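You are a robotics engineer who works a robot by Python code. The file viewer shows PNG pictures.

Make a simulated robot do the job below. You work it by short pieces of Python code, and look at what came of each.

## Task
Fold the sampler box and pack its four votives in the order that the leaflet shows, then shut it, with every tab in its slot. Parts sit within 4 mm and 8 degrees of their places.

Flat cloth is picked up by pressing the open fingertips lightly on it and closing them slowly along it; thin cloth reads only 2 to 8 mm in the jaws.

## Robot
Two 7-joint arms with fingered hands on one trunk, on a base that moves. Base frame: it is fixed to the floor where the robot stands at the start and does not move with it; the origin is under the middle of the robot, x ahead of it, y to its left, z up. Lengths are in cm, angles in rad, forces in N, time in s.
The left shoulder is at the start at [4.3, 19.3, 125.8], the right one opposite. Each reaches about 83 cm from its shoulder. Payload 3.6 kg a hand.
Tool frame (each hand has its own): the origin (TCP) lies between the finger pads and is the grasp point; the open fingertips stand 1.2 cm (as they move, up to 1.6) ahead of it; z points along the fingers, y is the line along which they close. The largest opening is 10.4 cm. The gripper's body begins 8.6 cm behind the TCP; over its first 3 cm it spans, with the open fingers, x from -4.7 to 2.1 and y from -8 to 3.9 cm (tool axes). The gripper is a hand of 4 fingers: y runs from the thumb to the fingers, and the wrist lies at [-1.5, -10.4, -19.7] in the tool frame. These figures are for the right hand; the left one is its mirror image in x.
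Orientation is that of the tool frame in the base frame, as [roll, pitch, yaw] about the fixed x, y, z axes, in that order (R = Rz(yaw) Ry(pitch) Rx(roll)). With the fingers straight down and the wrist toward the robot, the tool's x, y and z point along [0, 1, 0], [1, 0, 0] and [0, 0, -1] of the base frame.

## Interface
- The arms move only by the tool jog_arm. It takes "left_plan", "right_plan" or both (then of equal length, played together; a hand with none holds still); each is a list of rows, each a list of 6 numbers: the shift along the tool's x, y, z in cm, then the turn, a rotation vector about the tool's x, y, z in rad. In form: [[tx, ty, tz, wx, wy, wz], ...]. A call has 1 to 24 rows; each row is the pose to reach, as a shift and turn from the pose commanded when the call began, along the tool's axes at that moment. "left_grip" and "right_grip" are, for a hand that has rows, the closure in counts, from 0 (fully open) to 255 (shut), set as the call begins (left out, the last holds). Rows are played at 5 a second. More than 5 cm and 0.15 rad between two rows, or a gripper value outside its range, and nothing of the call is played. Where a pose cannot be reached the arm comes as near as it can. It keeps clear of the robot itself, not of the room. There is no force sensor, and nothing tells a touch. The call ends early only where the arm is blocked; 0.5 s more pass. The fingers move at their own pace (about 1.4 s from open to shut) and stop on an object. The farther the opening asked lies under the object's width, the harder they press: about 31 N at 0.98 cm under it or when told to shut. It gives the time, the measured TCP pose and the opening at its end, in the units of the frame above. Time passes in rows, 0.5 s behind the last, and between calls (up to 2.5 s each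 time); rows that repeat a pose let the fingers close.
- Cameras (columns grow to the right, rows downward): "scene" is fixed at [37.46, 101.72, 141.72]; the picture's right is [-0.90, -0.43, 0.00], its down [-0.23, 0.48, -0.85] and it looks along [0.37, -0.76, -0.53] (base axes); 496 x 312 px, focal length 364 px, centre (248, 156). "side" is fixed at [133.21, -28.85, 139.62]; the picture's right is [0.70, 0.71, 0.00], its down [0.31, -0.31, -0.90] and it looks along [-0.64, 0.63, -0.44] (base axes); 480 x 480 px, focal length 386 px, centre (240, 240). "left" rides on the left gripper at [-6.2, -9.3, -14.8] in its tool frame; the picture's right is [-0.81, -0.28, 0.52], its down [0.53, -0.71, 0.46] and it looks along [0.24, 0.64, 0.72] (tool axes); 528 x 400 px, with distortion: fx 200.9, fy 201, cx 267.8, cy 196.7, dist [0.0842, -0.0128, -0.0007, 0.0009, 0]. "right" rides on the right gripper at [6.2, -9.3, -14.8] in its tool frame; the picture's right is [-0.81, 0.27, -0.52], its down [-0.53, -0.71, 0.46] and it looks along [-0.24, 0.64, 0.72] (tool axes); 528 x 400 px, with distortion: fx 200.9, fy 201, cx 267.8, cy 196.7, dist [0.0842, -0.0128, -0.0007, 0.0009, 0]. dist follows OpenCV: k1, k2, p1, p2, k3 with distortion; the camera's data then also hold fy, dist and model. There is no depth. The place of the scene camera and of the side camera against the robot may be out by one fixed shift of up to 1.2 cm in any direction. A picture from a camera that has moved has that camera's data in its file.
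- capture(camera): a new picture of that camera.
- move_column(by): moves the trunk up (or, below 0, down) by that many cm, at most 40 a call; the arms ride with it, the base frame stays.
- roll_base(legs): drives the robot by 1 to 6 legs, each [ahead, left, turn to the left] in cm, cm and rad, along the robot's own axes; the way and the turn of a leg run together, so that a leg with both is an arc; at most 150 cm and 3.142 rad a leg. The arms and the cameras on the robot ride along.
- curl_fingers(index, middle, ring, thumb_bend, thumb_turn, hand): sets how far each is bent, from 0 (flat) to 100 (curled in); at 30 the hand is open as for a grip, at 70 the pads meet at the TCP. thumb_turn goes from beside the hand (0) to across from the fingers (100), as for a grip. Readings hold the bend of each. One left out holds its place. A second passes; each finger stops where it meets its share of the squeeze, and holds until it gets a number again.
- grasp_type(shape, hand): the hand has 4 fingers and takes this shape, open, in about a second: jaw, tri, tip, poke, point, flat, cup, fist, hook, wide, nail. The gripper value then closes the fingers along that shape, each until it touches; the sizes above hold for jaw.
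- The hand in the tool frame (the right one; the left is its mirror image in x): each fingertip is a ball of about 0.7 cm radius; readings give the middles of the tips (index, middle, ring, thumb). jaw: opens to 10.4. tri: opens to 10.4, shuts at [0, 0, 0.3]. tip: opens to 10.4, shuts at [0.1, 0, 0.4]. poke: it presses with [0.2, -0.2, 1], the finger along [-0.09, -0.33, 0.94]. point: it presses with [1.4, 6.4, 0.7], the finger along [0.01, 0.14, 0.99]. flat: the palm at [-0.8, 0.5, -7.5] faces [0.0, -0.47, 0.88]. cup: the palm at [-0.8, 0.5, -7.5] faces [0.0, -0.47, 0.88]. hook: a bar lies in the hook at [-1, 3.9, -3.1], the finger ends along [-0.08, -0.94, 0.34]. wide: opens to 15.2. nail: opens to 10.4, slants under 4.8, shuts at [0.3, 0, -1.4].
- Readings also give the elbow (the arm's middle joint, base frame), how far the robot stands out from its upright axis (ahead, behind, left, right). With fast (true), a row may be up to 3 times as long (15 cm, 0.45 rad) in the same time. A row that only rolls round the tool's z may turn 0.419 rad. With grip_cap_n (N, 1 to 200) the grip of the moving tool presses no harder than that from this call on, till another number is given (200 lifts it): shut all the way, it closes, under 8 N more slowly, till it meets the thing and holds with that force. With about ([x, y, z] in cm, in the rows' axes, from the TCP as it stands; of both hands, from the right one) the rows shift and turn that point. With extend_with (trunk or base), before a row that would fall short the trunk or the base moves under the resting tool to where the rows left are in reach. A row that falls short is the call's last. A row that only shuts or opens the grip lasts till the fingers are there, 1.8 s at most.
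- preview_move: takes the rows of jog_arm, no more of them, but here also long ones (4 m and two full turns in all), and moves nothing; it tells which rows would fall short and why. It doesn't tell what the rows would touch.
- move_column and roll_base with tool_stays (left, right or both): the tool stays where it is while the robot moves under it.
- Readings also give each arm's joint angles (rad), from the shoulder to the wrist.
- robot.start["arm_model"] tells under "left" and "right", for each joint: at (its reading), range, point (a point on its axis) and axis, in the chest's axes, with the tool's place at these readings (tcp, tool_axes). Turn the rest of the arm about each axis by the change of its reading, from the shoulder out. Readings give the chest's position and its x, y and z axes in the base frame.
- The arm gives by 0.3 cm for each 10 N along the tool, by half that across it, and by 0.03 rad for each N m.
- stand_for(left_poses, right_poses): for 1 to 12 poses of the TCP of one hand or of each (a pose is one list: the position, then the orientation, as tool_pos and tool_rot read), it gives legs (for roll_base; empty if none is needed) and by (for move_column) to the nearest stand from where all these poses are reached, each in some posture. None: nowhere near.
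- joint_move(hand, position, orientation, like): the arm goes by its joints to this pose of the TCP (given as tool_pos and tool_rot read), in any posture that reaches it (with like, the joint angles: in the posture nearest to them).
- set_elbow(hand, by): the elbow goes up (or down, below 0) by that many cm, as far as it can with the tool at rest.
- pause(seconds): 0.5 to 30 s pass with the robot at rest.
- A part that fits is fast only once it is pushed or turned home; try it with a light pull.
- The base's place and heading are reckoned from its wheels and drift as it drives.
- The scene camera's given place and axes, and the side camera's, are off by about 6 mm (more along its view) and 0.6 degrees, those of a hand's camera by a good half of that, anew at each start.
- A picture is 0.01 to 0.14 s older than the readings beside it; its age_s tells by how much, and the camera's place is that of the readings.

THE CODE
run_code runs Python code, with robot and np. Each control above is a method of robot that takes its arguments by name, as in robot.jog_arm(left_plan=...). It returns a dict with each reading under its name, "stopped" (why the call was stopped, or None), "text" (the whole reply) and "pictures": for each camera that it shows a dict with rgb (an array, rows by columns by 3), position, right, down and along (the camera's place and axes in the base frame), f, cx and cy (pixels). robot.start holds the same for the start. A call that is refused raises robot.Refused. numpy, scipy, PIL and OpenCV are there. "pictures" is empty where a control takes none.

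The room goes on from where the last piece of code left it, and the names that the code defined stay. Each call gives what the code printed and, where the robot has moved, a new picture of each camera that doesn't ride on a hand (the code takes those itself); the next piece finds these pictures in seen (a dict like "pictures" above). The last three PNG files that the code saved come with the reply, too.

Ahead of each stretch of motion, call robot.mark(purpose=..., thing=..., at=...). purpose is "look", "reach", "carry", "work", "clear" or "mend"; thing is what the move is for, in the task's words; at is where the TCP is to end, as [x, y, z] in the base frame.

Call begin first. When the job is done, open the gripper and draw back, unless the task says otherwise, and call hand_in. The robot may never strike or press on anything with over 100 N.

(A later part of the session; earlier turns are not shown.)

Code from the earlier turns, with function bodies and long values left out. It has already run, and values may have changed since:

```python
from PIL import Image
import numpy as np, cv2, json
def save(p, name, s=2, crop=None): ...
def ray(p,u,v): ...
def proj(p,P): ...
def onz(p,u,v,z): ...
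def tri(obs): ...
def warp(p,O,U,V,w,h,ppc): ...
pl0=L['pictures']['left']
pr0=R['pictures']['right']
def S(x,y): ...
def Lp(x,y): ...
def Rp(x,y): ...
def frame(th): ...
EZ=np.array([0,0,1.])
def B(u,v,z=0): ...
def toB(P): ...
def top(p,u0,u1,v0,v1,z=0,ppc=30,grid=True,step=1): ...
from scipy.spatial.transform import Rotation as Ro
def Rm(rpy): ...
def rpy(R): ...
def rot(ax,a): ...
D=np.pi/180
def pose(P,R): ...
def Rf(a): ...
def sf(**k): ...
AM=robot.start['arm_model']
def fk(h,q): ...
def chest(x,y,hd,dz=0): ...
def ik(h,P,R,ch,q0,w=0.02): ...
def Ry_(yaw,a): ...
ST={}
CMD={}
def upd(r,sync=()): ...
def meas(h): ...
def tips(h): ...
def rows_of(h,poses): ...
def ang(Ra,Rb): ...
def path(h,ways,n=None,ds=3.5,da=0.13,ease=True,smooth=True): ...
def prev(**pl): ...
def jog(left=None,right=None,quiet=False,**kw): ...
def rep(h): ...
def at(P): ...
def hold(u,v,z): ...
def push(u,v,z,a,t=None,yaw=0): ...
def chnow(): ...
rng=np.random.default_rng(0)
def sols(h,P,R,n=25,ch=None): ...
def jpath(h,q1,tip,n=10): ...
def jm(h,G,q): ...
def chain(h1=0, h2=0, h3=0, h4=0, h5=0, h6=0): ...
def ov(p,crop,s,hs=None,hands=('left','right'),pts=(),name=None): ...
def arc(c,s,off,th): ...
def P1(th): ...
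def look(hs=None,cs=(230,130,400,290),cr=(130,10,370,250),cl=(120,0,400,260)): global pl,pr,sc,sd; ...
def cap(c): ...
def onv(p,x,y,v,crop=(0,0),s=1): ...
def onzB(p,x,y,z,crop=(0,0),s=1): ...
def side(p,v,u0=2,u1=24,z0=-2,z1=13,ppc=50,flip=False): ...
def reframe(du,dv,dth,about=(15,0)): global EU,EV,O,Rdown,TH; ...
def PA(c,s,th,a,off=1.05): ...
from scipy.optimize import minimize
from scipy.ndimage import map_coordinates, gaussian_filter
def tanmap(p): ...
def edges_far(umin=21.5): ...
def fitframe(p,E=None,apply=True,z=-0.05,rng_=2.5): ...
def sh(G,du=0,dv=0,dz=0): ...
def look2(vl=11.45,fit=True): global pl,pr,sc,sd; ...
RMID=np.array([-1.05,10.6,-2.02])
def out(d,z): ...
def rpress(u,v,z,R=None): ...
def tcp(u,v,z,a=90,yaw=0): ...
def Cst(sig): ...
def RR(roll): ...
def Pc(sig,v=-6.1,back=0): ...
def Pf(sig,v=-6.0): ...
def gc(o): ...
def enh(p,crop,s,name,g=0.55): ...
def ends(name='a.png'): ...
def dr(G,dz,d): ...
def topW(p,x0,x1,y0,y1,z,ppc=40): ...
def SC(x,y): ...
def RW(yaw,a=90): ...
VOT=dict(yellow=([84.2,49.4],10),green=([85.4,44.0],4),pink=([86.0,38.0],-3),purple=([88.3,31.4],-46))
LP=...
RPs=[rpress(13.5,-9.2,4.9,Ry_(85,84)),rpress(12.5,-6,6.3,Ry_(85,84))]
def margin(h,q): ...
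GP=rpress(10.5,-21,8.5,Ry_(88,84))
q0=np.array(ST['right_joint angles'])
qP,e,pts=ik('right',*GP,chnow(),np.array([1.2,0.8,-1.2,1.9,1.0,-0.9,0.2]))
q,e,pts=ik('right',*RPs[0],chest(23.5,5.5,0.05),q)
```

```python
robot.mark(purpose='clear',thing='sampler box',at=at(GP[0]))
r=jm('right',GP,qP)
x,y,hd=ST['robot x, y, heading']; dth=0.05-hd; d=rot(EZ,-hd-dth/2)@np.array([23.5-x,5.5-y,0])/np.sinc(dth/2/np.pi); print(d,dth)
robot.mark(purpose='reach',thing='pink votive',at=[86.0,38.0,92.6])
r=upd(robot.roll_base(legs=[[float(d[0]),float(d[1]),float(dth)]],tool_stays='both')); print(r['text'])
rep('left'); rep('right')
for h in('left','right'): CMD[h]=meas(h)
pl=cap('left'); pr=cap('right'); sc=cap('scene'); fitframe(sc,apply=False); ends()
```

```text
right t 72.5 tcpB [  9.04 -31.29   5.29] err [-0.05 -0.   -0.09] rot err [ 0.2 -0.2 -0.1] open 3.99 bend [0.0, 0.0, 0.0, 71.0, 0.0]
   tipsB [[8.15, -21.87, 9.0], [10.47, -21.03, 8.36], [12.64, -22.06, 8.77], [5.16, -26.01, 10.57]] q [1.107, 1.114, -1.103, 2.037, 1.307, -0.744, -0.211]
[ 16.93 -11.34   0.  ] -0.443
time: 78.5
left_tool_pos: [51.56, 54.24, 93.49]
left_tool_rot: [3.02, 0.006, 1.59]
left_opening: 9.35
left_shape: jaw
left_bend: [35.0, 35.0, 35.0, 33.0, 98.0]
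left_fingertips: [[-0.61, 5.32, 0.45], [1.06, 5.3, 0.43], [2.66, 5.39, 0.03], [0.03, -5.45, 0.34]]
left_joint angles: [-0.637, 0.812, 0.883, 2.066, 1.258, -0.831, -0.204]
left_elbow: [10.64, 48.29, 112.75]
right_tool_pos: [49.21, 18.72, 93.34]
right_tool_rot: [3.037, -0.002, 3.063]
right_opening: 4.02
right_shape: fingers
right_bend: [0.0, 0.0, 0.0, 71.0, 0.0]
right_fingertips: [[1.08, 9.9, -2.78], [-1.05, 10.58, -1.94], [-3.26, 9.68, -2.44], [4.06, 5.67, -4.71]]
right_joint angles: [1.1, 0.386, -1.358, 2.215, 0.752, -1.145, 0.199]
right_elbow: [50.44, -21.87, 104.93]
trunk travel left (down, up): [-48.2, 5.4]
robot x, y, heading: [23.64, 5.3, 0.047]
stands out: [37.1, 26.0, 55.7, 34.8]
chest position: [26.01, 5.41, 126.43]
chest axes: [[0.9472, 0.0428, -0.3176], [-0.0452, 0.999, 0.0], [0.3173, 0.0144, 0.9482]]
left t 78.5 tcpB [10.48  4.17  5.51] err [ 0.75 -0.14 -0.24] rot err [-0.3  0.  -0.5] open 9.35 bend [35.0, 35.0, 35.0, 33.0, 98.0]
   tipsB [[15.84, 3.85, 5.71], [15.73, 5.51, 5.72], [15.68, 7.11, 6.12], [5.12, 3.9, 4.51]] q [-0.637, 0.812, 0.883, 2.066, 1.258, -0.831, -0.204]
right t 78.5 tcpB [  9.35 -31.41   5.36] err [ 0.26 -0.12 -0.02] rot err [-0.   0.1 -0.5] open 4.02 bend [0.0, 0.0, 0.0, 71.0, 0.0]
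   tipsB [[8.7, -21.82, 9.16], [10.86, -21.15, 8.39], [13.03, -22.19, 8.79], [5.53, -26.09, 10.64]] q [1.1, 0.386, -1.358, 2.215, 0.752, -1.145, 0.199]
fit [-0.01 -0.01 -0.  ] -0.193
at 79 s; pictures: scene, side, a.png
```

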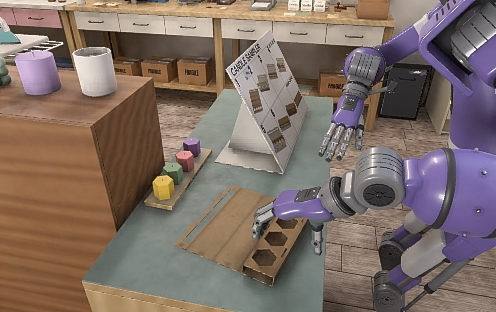

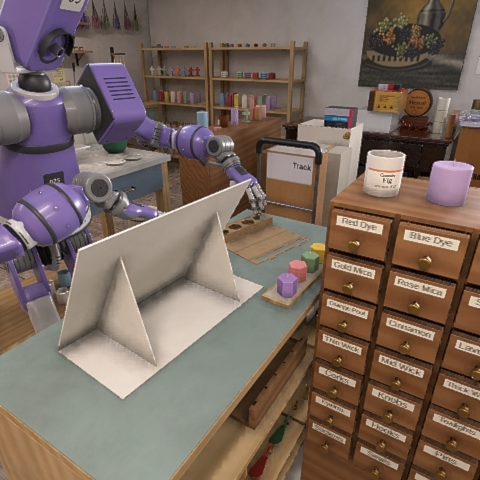

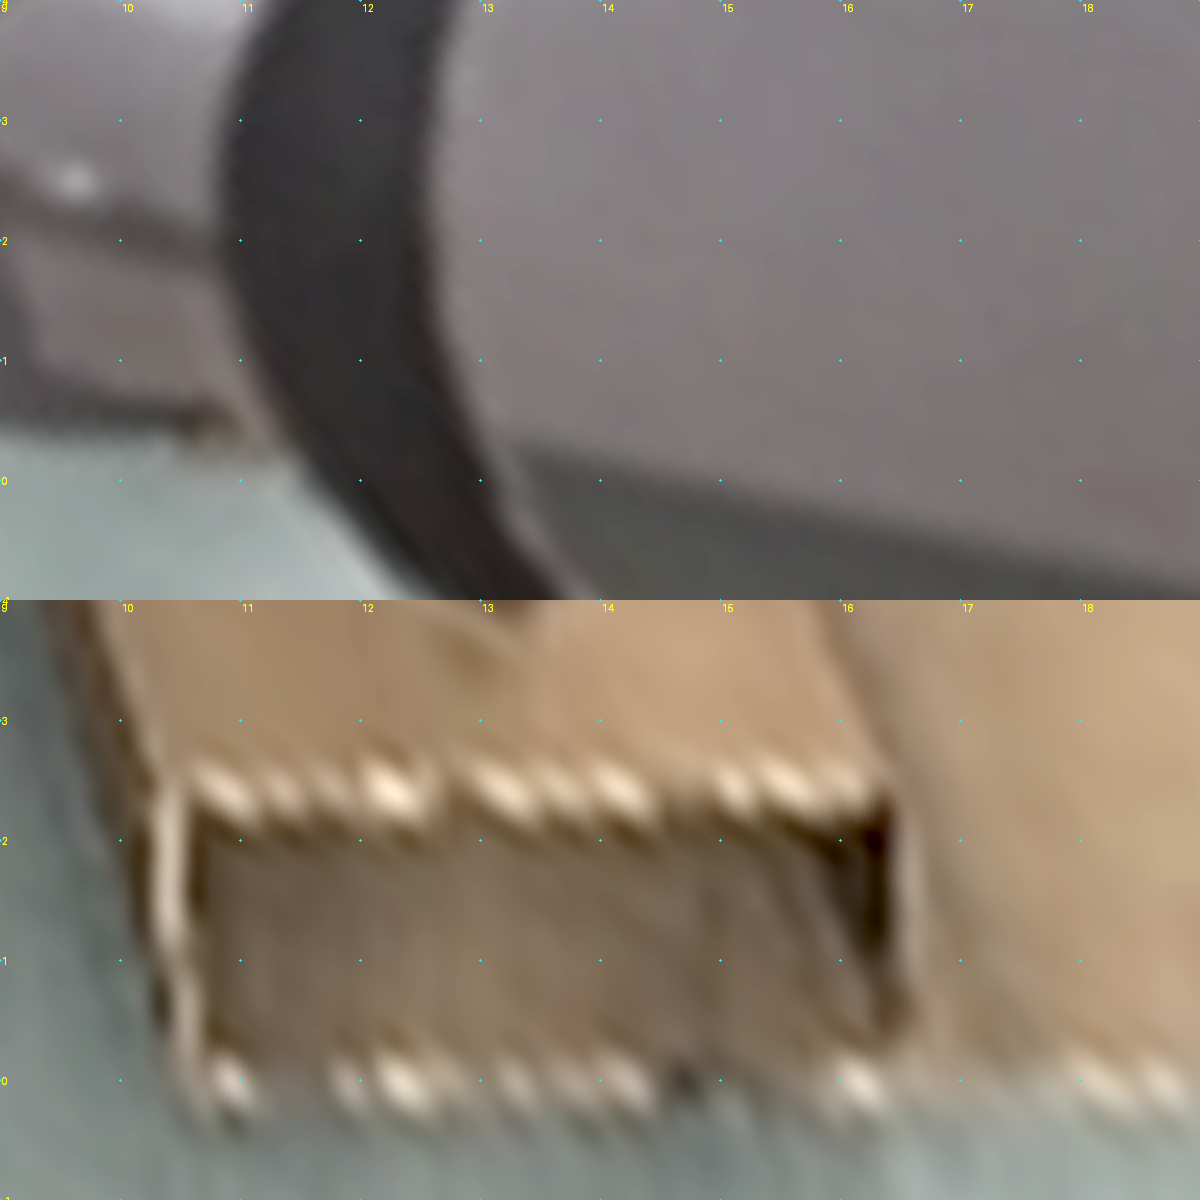

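```python
r=upd(robot.grasp_type(shape='tip',hand='left')); print(ST['left_fingertips'],ST['left_bend'],ST['left_opening'])
pl=cap('left'); sc=cap('scene')
def hexpts(c,af,yaw,z):
    return np.array([[c[0]+af/np.sqrt(3)*np.cos((yaw+30+60*k)*D),c[1]+af/np.sqrt(3)*np.sin((yaw+30+60*k)*D),z] for k in range(7)])
ov(sc,(220,120,370,290),7,None,name='a.png')
Image.fromarray(top(pl,9,19,-13,10,z=2.47,ppc=64)).save('b.png')
Image.fromarray(top(sc,9,19,-13,13,z=2.47,ppc=56)).save('c.png')
```

```text
[[0.02, 5.7, 0.23], [0.92, -0.33, -4.51], [2.49, -0.79, -5.19], [-0.02, -5.91, 0.21]] [31.0, 92.0, 92.0, 30.0, 97.0] 10.2
at 79 s; pictures: scene, side, a.png, b.png, c.png
```

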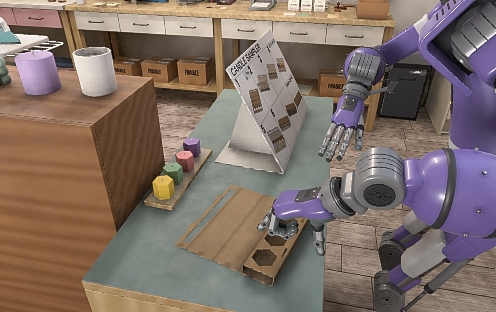

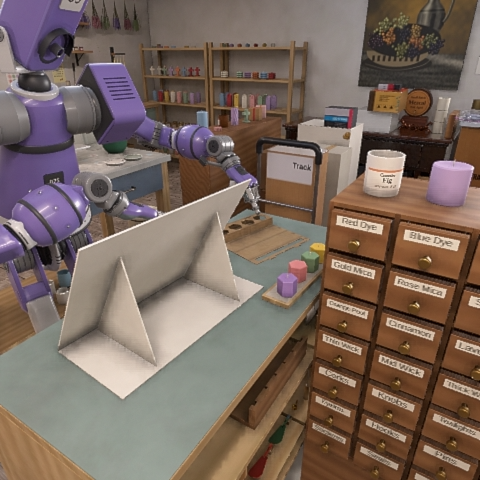

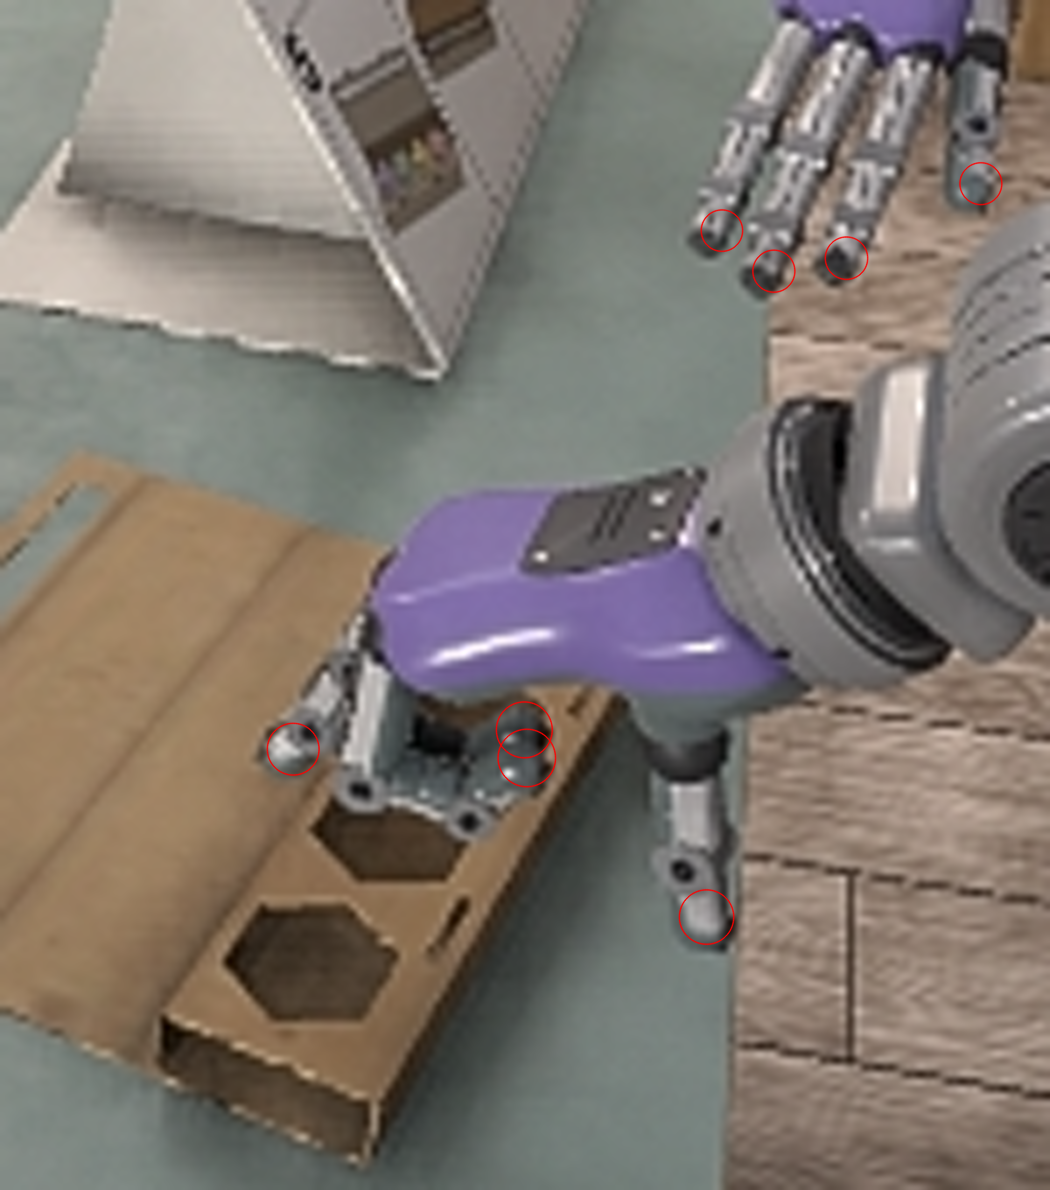

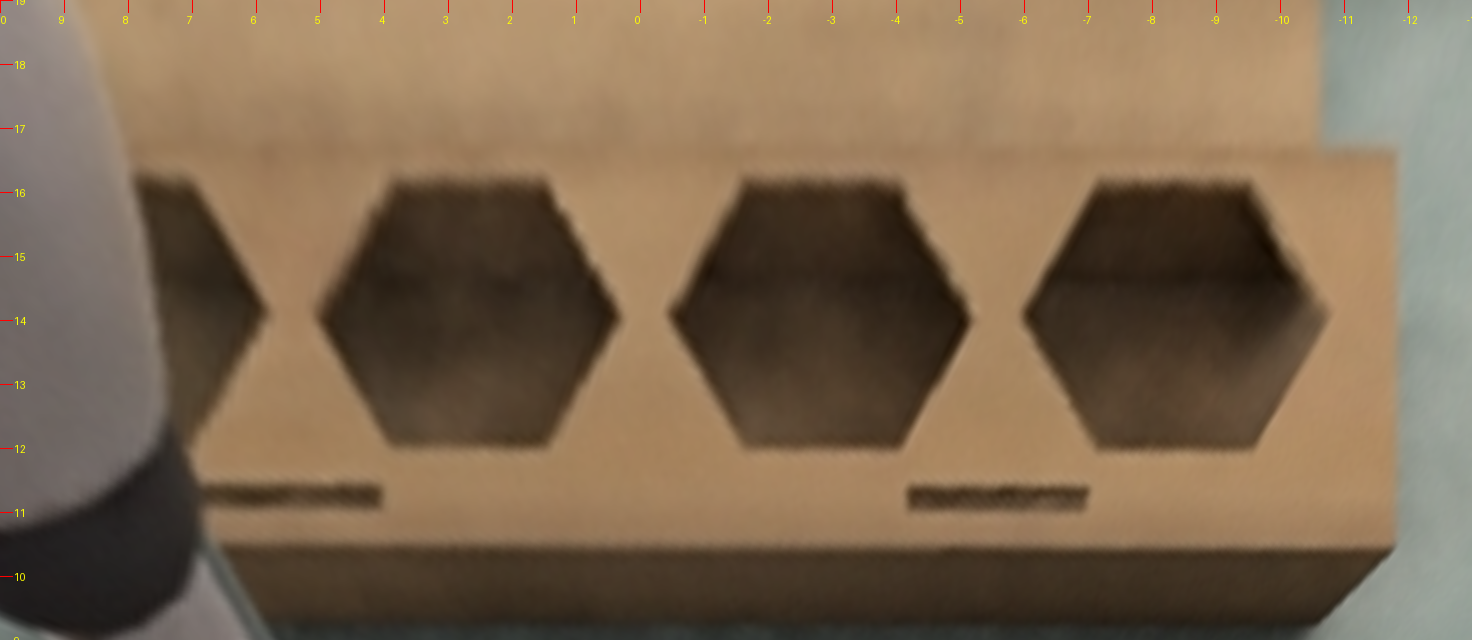

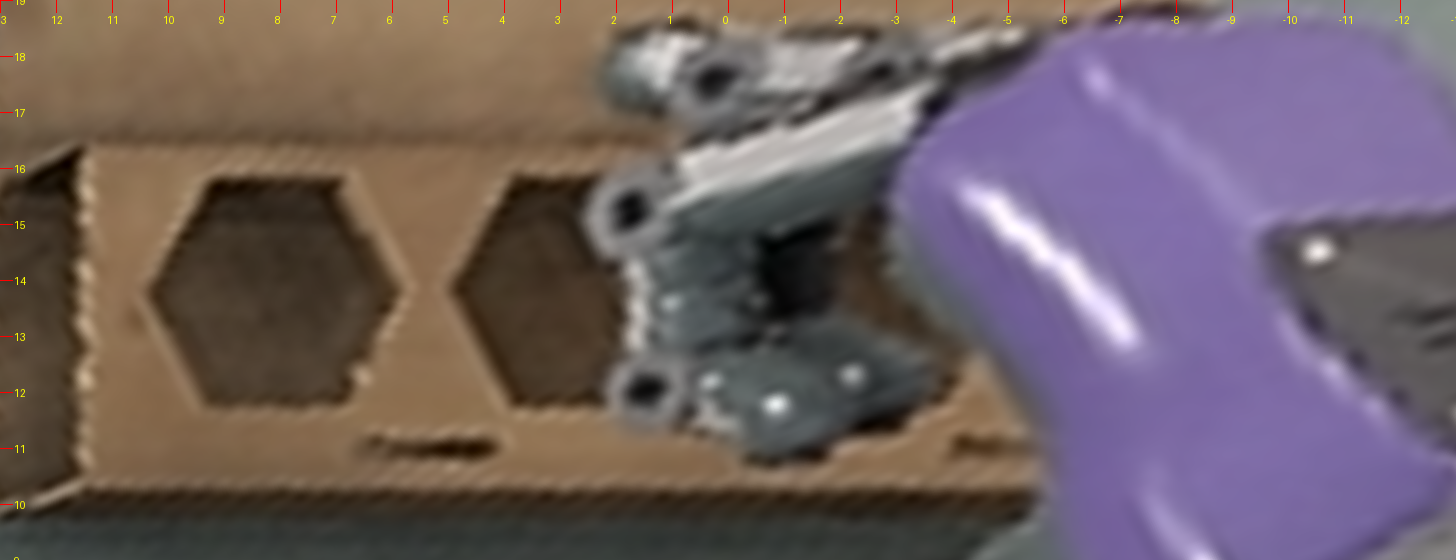

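```python
def W(x,y,z,yaw,a=88): return (np.array([x,y,z],float),RW(yaw,a))
pl_=path('left',[W(58,52,97,-2),W(75,47,98.5,-6),W(83,41.5,98,-9),W(85.8,38.2,96.3,-9)],ds=3.6)
print(len(pl_)); p=prev(left=pl_)
robot.mark(purpose='reach',thing='pink votive',at=[86.0,38.0,92.7])
r=jog(left=pl_,left_grip=112,grip_cap_n=12); print(ST['left_fingertips'],ST['left_elbow'],ST['chest position'])
pl=cap('left'); sc=cap('scene'); sd=cap('side')
save(pl,'a.png',2)
Image.fromarray(np.vstack([topW(pl,81,91,32,44,93.3,70),topW(pl,81,91,32,44,89.1,70)])).save('b.png')
save(sd,'c.png',5,(190,130,370,320))
```

```text
13
every row is in reach
left fingertips at the last pose, as now bent (base frame): [[91.4, 37.4, 96.3], [85.4, 39.3, 100.9], [85.2, 41.0, 101.5], [79.9, 39.3, 96.0]]
left t 83.2 tcpB [ 45.1  -10.43   8.53] err [-0.15  0.26  0.21] rot err [ 0.2 -0.   0. ] open 5.85 bend [47.0, 93.0, 95.0, 47.0, 100.0]
   tipsB [[48.76, -10.93, 8.21], [44.63, -9.55, 13.22], [44.52, -7.84, 13.98], [41.42, -9.89, 8.13]] q [-0.951, 2.395, 0.686, 1.288, 1.812, -0.337, 0.286]
[[-0.05, 3.68, 0.45], [0.83, -0.41, -4.7], [2.52, -0.7, -5.47], [0.09, -3.73, 0.27]] [50.04, 45.77, 130.18] [26.25, 5.37, 126.19]
at 83 s; pictures: scene, side, a.png, b.png, c.png
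```

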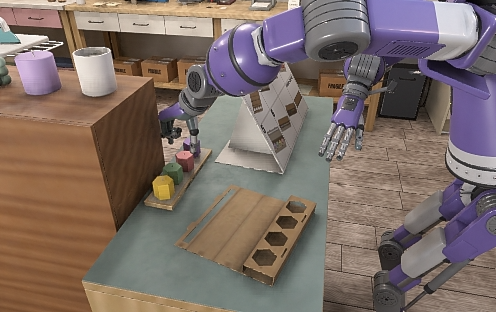

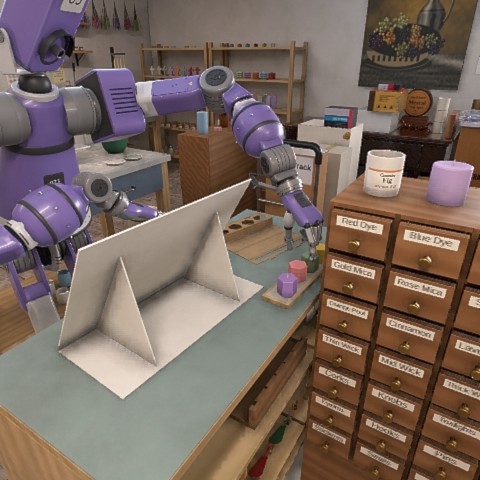

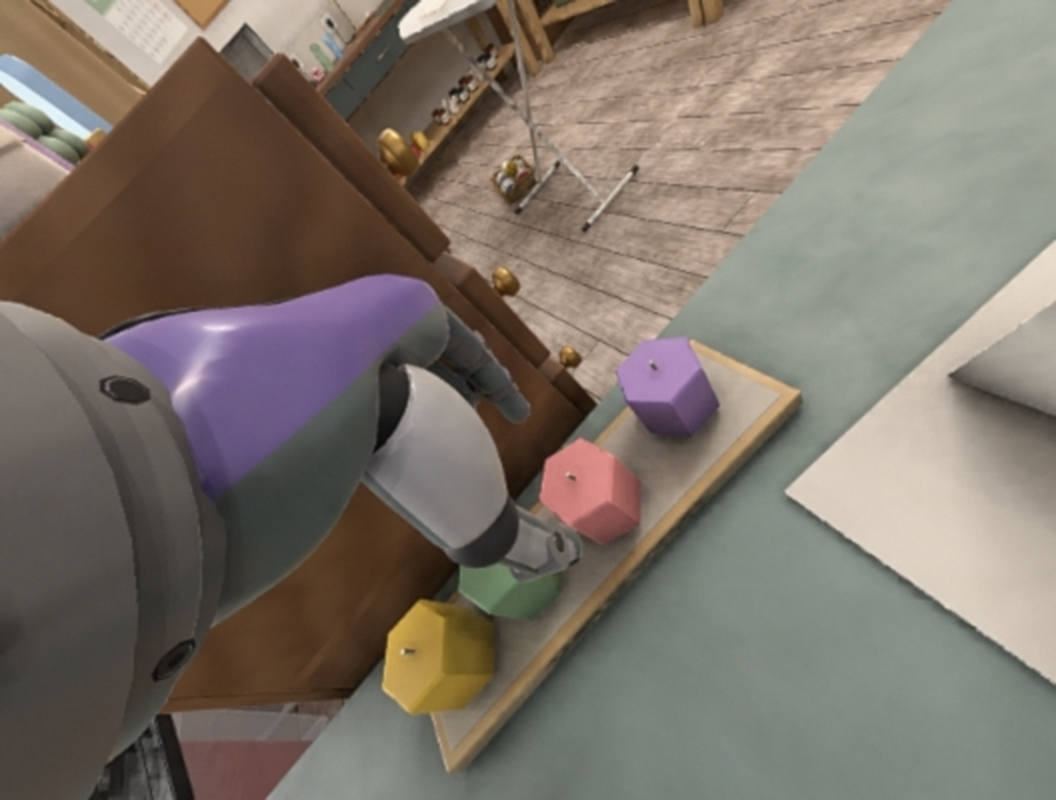

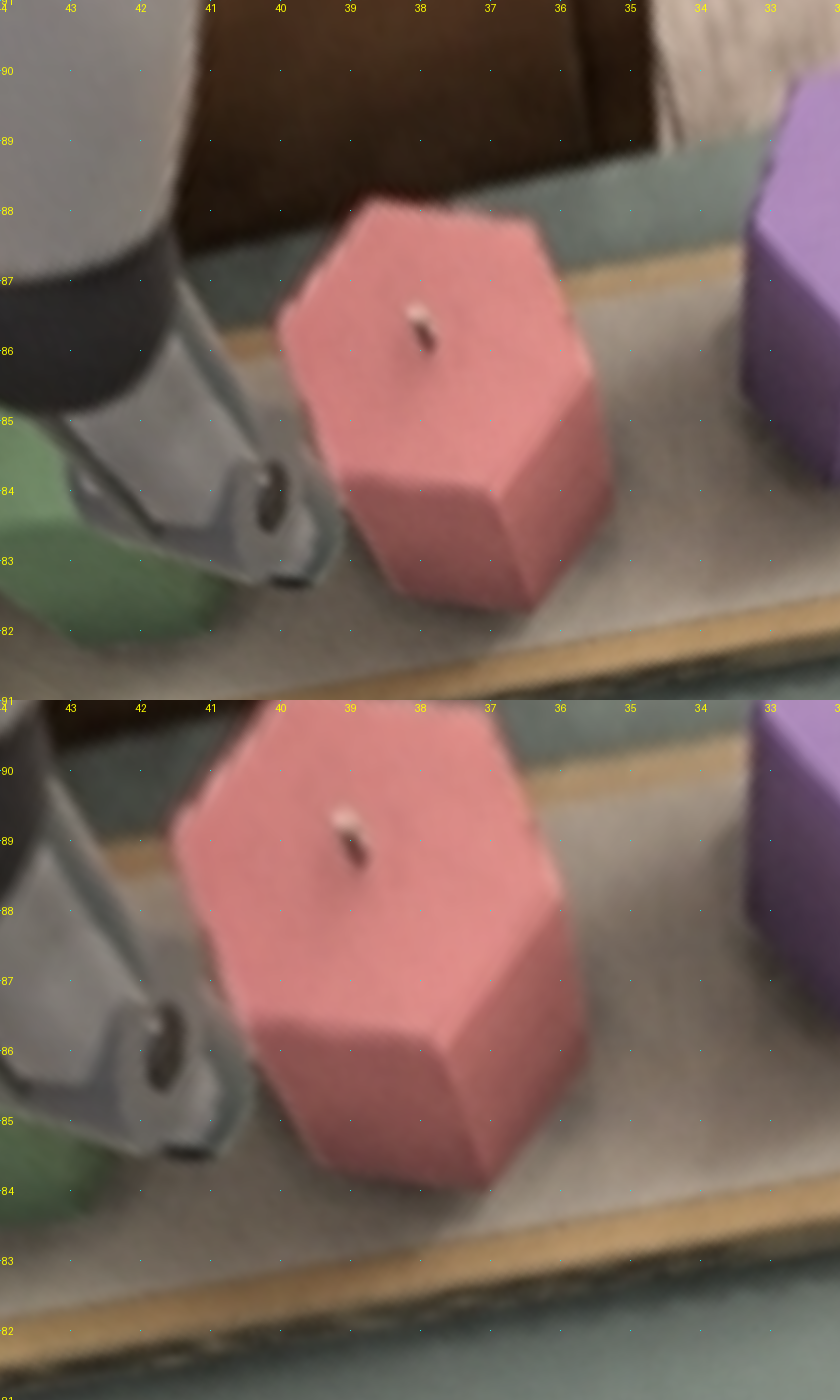

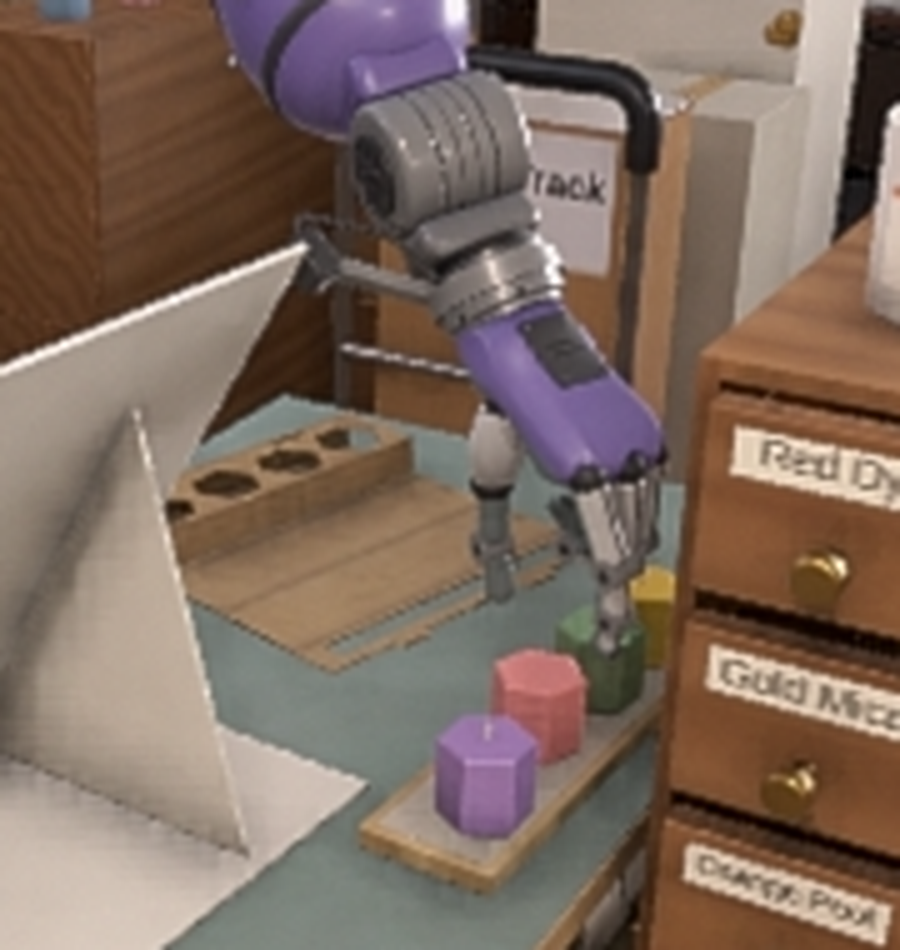

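```python
_p=pl0; _R=Rm(robot.start['left_tool_rot']); _P=np.array(robot.start['left_tool_pos'])
CR={}; CP={}
for h,_p in(('left',pl0),('right',pr0)):
    _R=Rm(robot.start[h+'_tool_rot']); _P=np.array(robot.start[h+'_tool_pos'])
    CR[h]=_R.T@np.stack([_p['right'],_p['down'],_p['along']],1); CP[h]=_R.T@(np.array(_p['position'])-_P)
def toolof(p,h='left'):
    R=np.stack([p['right'],p['down'],p['along']],1)@CR[h].T; R=Ro.from_matrix(R).as_matrix(); return np.array(p['position'])-R@CP[h],R
print(CP, toolof(pl)[0], CMD['left'][0], meas('left')[0])
def colmap(p,col):
    a=p['rgb'].astype(float); c=a/(a.sum(-1,keepdims=True)+15)
    ref=dict(pink=(0.46,0.27,0.27),yellow=(0.50,0.40,0.10),green=(0.29,0.43,0.28),purple=(0.34,0.23,0.43))[col]
    c=a/(a.sum(-1,keepdims=True)+1e-6)
    return gaussian_filter(np.exp(-np.sum((c-ref)**2,-1)/(2*0.055**2)),0.5)
from scipy.spatial import ConvexHull
def prism(c,yaw,zt,h,af,tilt=(0,0),ch=0.0):
    Rt=Ro.from_rotvec([tilt[0]*D,tilt[1]*D,0]).as_matrix(); C=np.array([c[0],c[1],zt])
    return np.vstack([hexpts((0,0),af,yaw,0)[:6],hexpts((0,0),af,yaw,-h)[:6]])@Rt.T+C
def drawprism(p,V,crop,s,extra=(),name=None):
    a=cv2.resize(p['rgb'][crop[1]:crop[3],crop[0]:crop[2]].astype(np.uint8),None,fx=s,fy=s,interpolation=cv2.INTER_CUBIC)
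    T=lambda P:np.round(((proj(p,P)-np.array(crop[:2])+.5)*s-.5)*16).astype(np.int32)
    for Vv in (V if isinstance(V,list) else [V]):
        q=T(Vv)
        for k in range(6):
            for A,Bq in((k,(k+1)%6),(6+k,6+(k+1)%6),(k,k+6)): cv2.line(a,tuple(map(int,q[A])),tuple(map(int,q[Bq])),(0,255,255),1,cv2.LINE_AA,4)
    for E in extra: cv2.polylines(a,[T(E)],True,(255,255,0),1,cv2.LINE_AA,4)
    if name: Image.fromarray(a).save(name)
    return a
def silfit(p,col,f,x0,steps,mask=None):
    M=colmap(p,col)
    def cost(x):
        q=proj(p,f(x0+x*steps)); H=ConvexHull(q); q=q[H.vertices]; tot=[]
        for A,Bq in zip(q,np.roll(q,-1,0)):
            d=Bq-A; Ln=np.linalg.norm(d); n=np.array([d[1],-d[0]])/Ln; t=np.linspace(0.05,0.95,12)[:,None]; s=A+t*d
            v=map_coordinates(M,(s-0.9*n).T[::-1],order=1)-map_coordinates(M,(s+0.9*n).T[::-1],order=1)
            tot.append((np.clip(v,0,None).mean()*Ln,Ln))
        tot=np.array(tot); return -tot[:,0].sum()/tot[:,1].sum()
    x0=np.array(x0,float); steps=np.array(steps,float); best=None
    for i in range(6):
        s0=rng.normal(size=len(x0))*(0.8 if i else 0)
        r=minimize(cost,s0,method='Nelder-Mead',options=dict(initial_simplex=s0+np.vstack([np.zeros(len(x0)),np.eye(len(x0))]),xatol=0.02,fatol=1e-4))
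        if best is None or r.fun<best.fun: best=r
    return x0+best.x*steps,-best.fun
VF={}
for col,g in dict(pink=(86.05,37.85,-7),yellow=(84.2,49.4,10),purple=(88.3,31.3,14),green=(85.4,44,4)).items():
    x,s=silfit(pl,col,lambda x:prism(x[:2],x[2],93.25,x[3],x[4]),g+(4.0,3.9),(0.15,0.15,3,0.15,0.1)); VF[col]=x; print(col,x,round(s,2))
drawprism(pl,[prism(x[:2],x[2],93.25,x[3],x[4]) for x in VF.values()],(180,160,380,370),6,name='a.png');
```

```text
{'left': array([ -6.23,  -9.37, -14.73]), 'right': array([  6.22,  -9.39, -14.69])} [85.66 38.37 96.53] [85.8 38.2 96.3] [85.66 38.46 96.51]
pink [86.07 37.9  -7.96  3.89  4.14] 0.47
yellow [83.98 49.43  9.67  3.56  3.8 ] 0.27
purple [88.21 31.1  12.41  3.8   3.85] 0.23
green [85.54 44.11  1.62  4.12  4.04] 0.13
at 83 s; pictures: a.png
```

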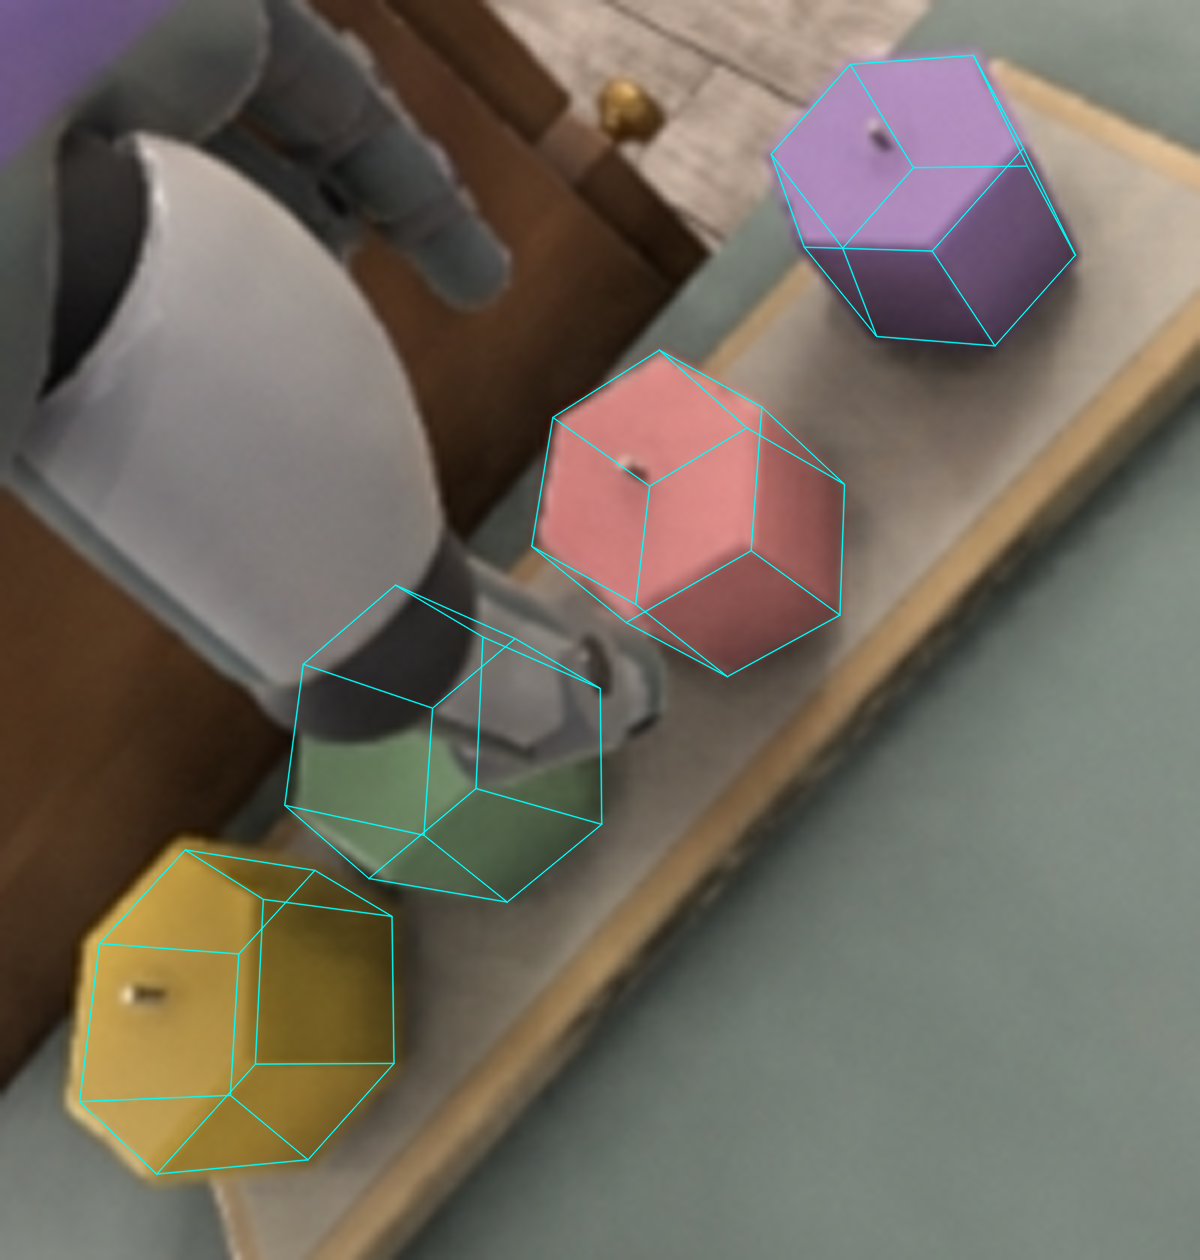

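```python
sc=cap('scene'); sd=cap('side'); lf=cap('left')
from PIL import Image
Image.fromarray(lf['rgb']).resize((1056,800),Image.LANCZOS).save('l.png')
Image.fromarray(sc['rgb']).resize((992,624),Image.LANCZOS).save('sc.png')
Image.fromarray(sd['rgb']).resize((960,960),Image.LANCZOS).save('sd.png')
print(ST.keys())
print(CMD)
```

```text
dict_keys(['stopped', 'time', 'left_tool_pos', 'left_tool_rot', 'left_opening', 'left_shape', 'left_bend', 'left_fingertips', 'left_joint angles', 'left_elbow', 'right_tool_pos', 'right_tool_rot', 'right_opening', 'right_shape', 'right_bend', 'right_fingertips', 'right_joint angles', 'right_elbow', 'trunk travel left (down, up)', 'robot x, y, heading', 'stands out', 'chest position', 'chest axes', "left joints allow a turn about the tool's z of", "right joints allow a turn about the tool's z of"])
{'left': (array([85.8, 38.2, 96.3]), array([[ 0.16,  0.99,  0.03],
       [ 0.99, -0.16, -0.01],
       [ 0.  ,  0.03, -1.  ]])), 'right': (array([49.21, 18.72, 93.34]), array([[-1.  ,  0.08,  0.01],
       [ 0.08,  0.99,  0.1 ],
       [ 0.  ,  0.1 , -0.99]]))}
at 83 s; pictures: l.png, sc.png, sd.png
```

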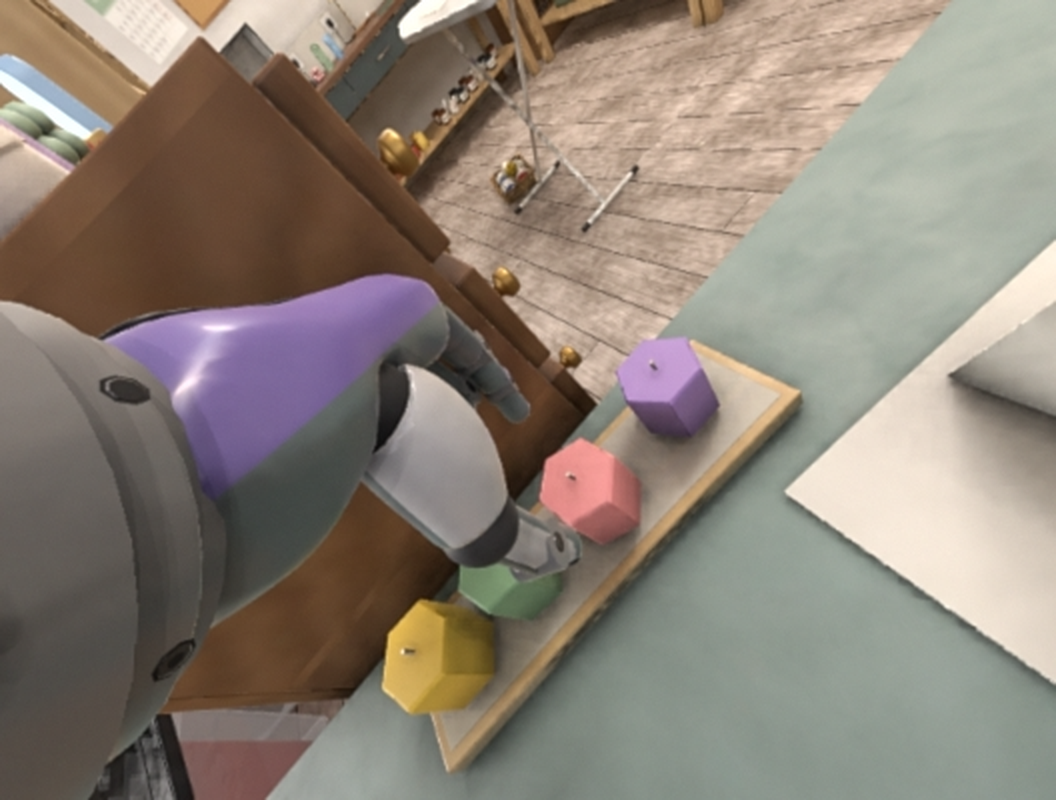

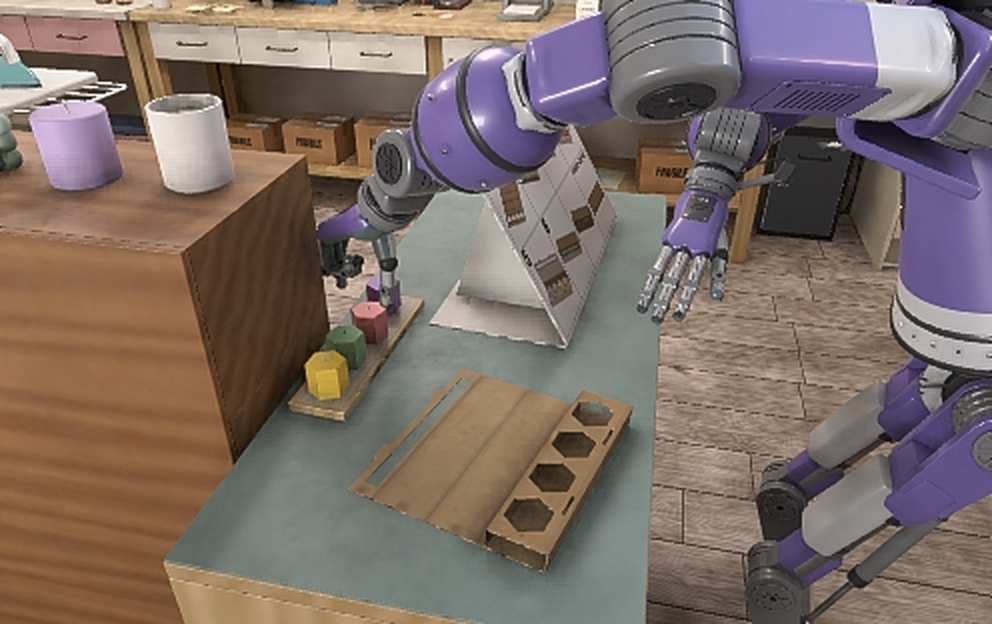

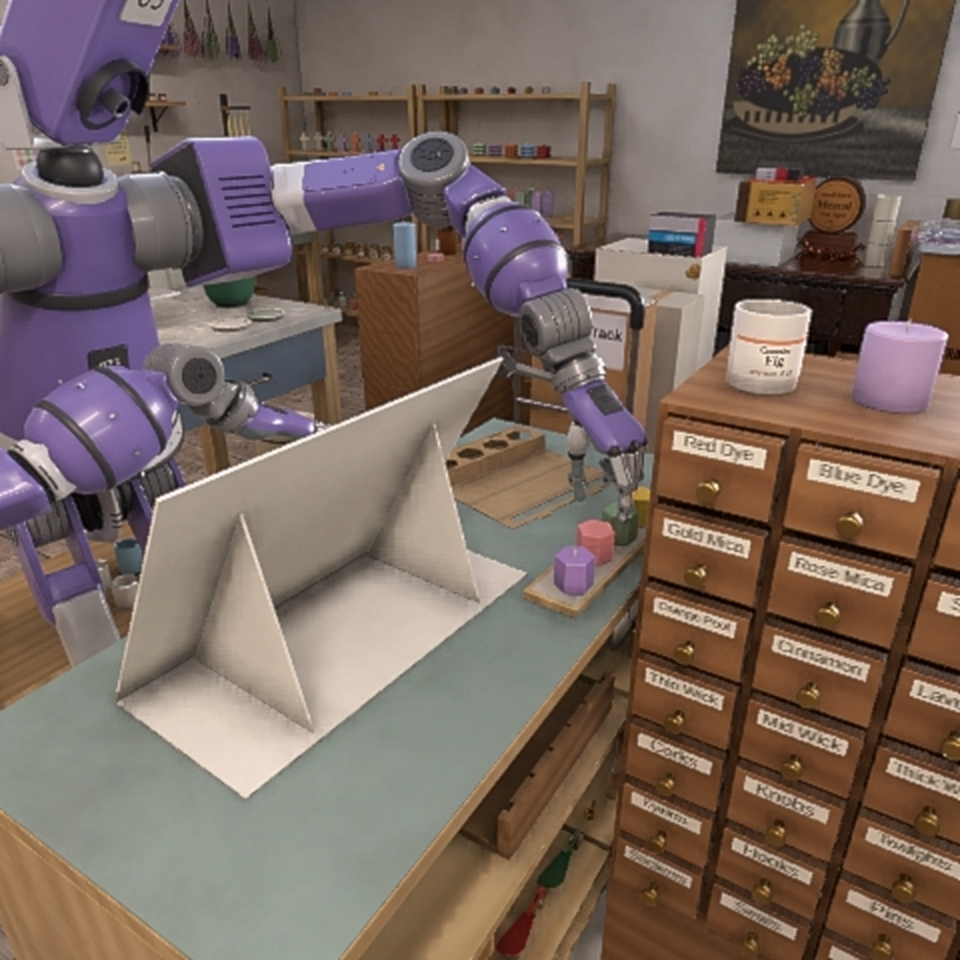

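```python
rep('left')
G=W(86.07,37.87,92.8,-8,88)
p=path('left',[G])
print(len(p)); prev(left=p)
```

```text
left t 83.2 tcpB [ 45.1  -10.43   8.53] err [-0.15  0.26  0.21] rot err [ 0.2 -0.   0. ] open 5.85 bend [47.0, 93.0, 95.0, 47.0, 100.0]
   tipsB [[48.76, -10.93, 8.21], [44.63, -9.55, 13.22], [44.52, -7.84, 13.98], [41.42, -9.89, 8.13]] q [-0.951, 2.395, 0.686, 1.288, 1.812, -0.337, 0.286]
3
every row is in reach
left fingertips at the last pose, as now bent (base frame): [[89.6, 37.5, 92.6], [85.6, 39.0, 97.6], [85.5, 40.6, 98.4], [82.3, 38.5, 92.5]]
at 83 s; pictures: scene, side
```

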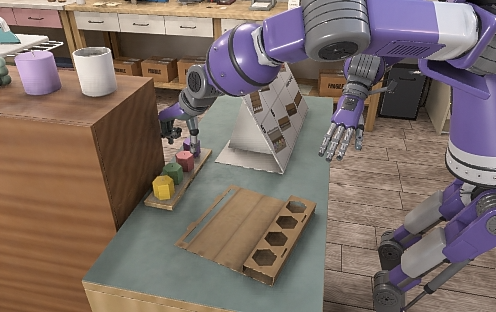

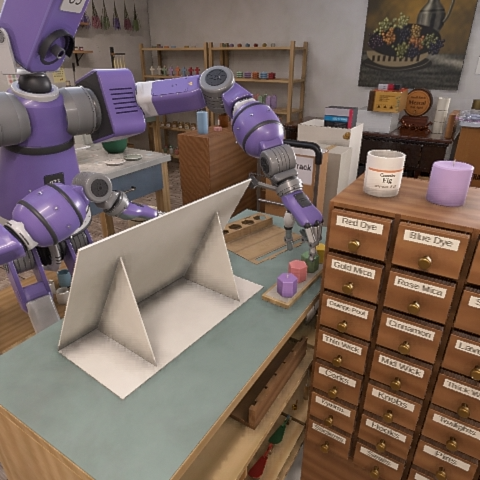

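```python
G=W(86.12,37.78,92.75,-8,88)
robot.mark(purpose='reach',thing='pink votive',at=at(G[0]))
jog(left=path('left',[G]))
print(meas('left')[0], tips('left'))
lf=cap('left'); sc=cap('scene'); sd=cap('side')
V=prism((86.07,37.88),-7.5,93.2,3.95,3.95)
drawprism(lf,V,(200,150,400,330),5,name='l.png')
enh(sc,(140,110,240,210),8,'sc.png',0.8); enh(sd,(260,200,350,310),8,'sd.png',0.8)
```

```text
left t 84.2 tcpB [ 45.48 -11.07   4.82] err [-0.1   0.03  0.05] rot err [ 0.3  0.2 -0. ] open 5.85 bend [47.0, 93.0, 95.0, 47.0, 100.0]
   tipsB [[49.15, -11.51, 4.49], [45.01, -10.21, 9.51], [44.88, -8.5, 10.28], [41.79, -10.59, 4.43]] q [-1.033, 2.457, 0.654, 1.23, 1.777, -0.257, 0.37]
[86.02 37.81 92.8 ] [[89.67 37.25 92.47]
 [85.58 38.69 97.49]
 [85.5  40.4  98.26]
 [82.35 38.42 92.41]]
at 84 s; pictures: scene, side, l.png, sc.png, sd.png
```

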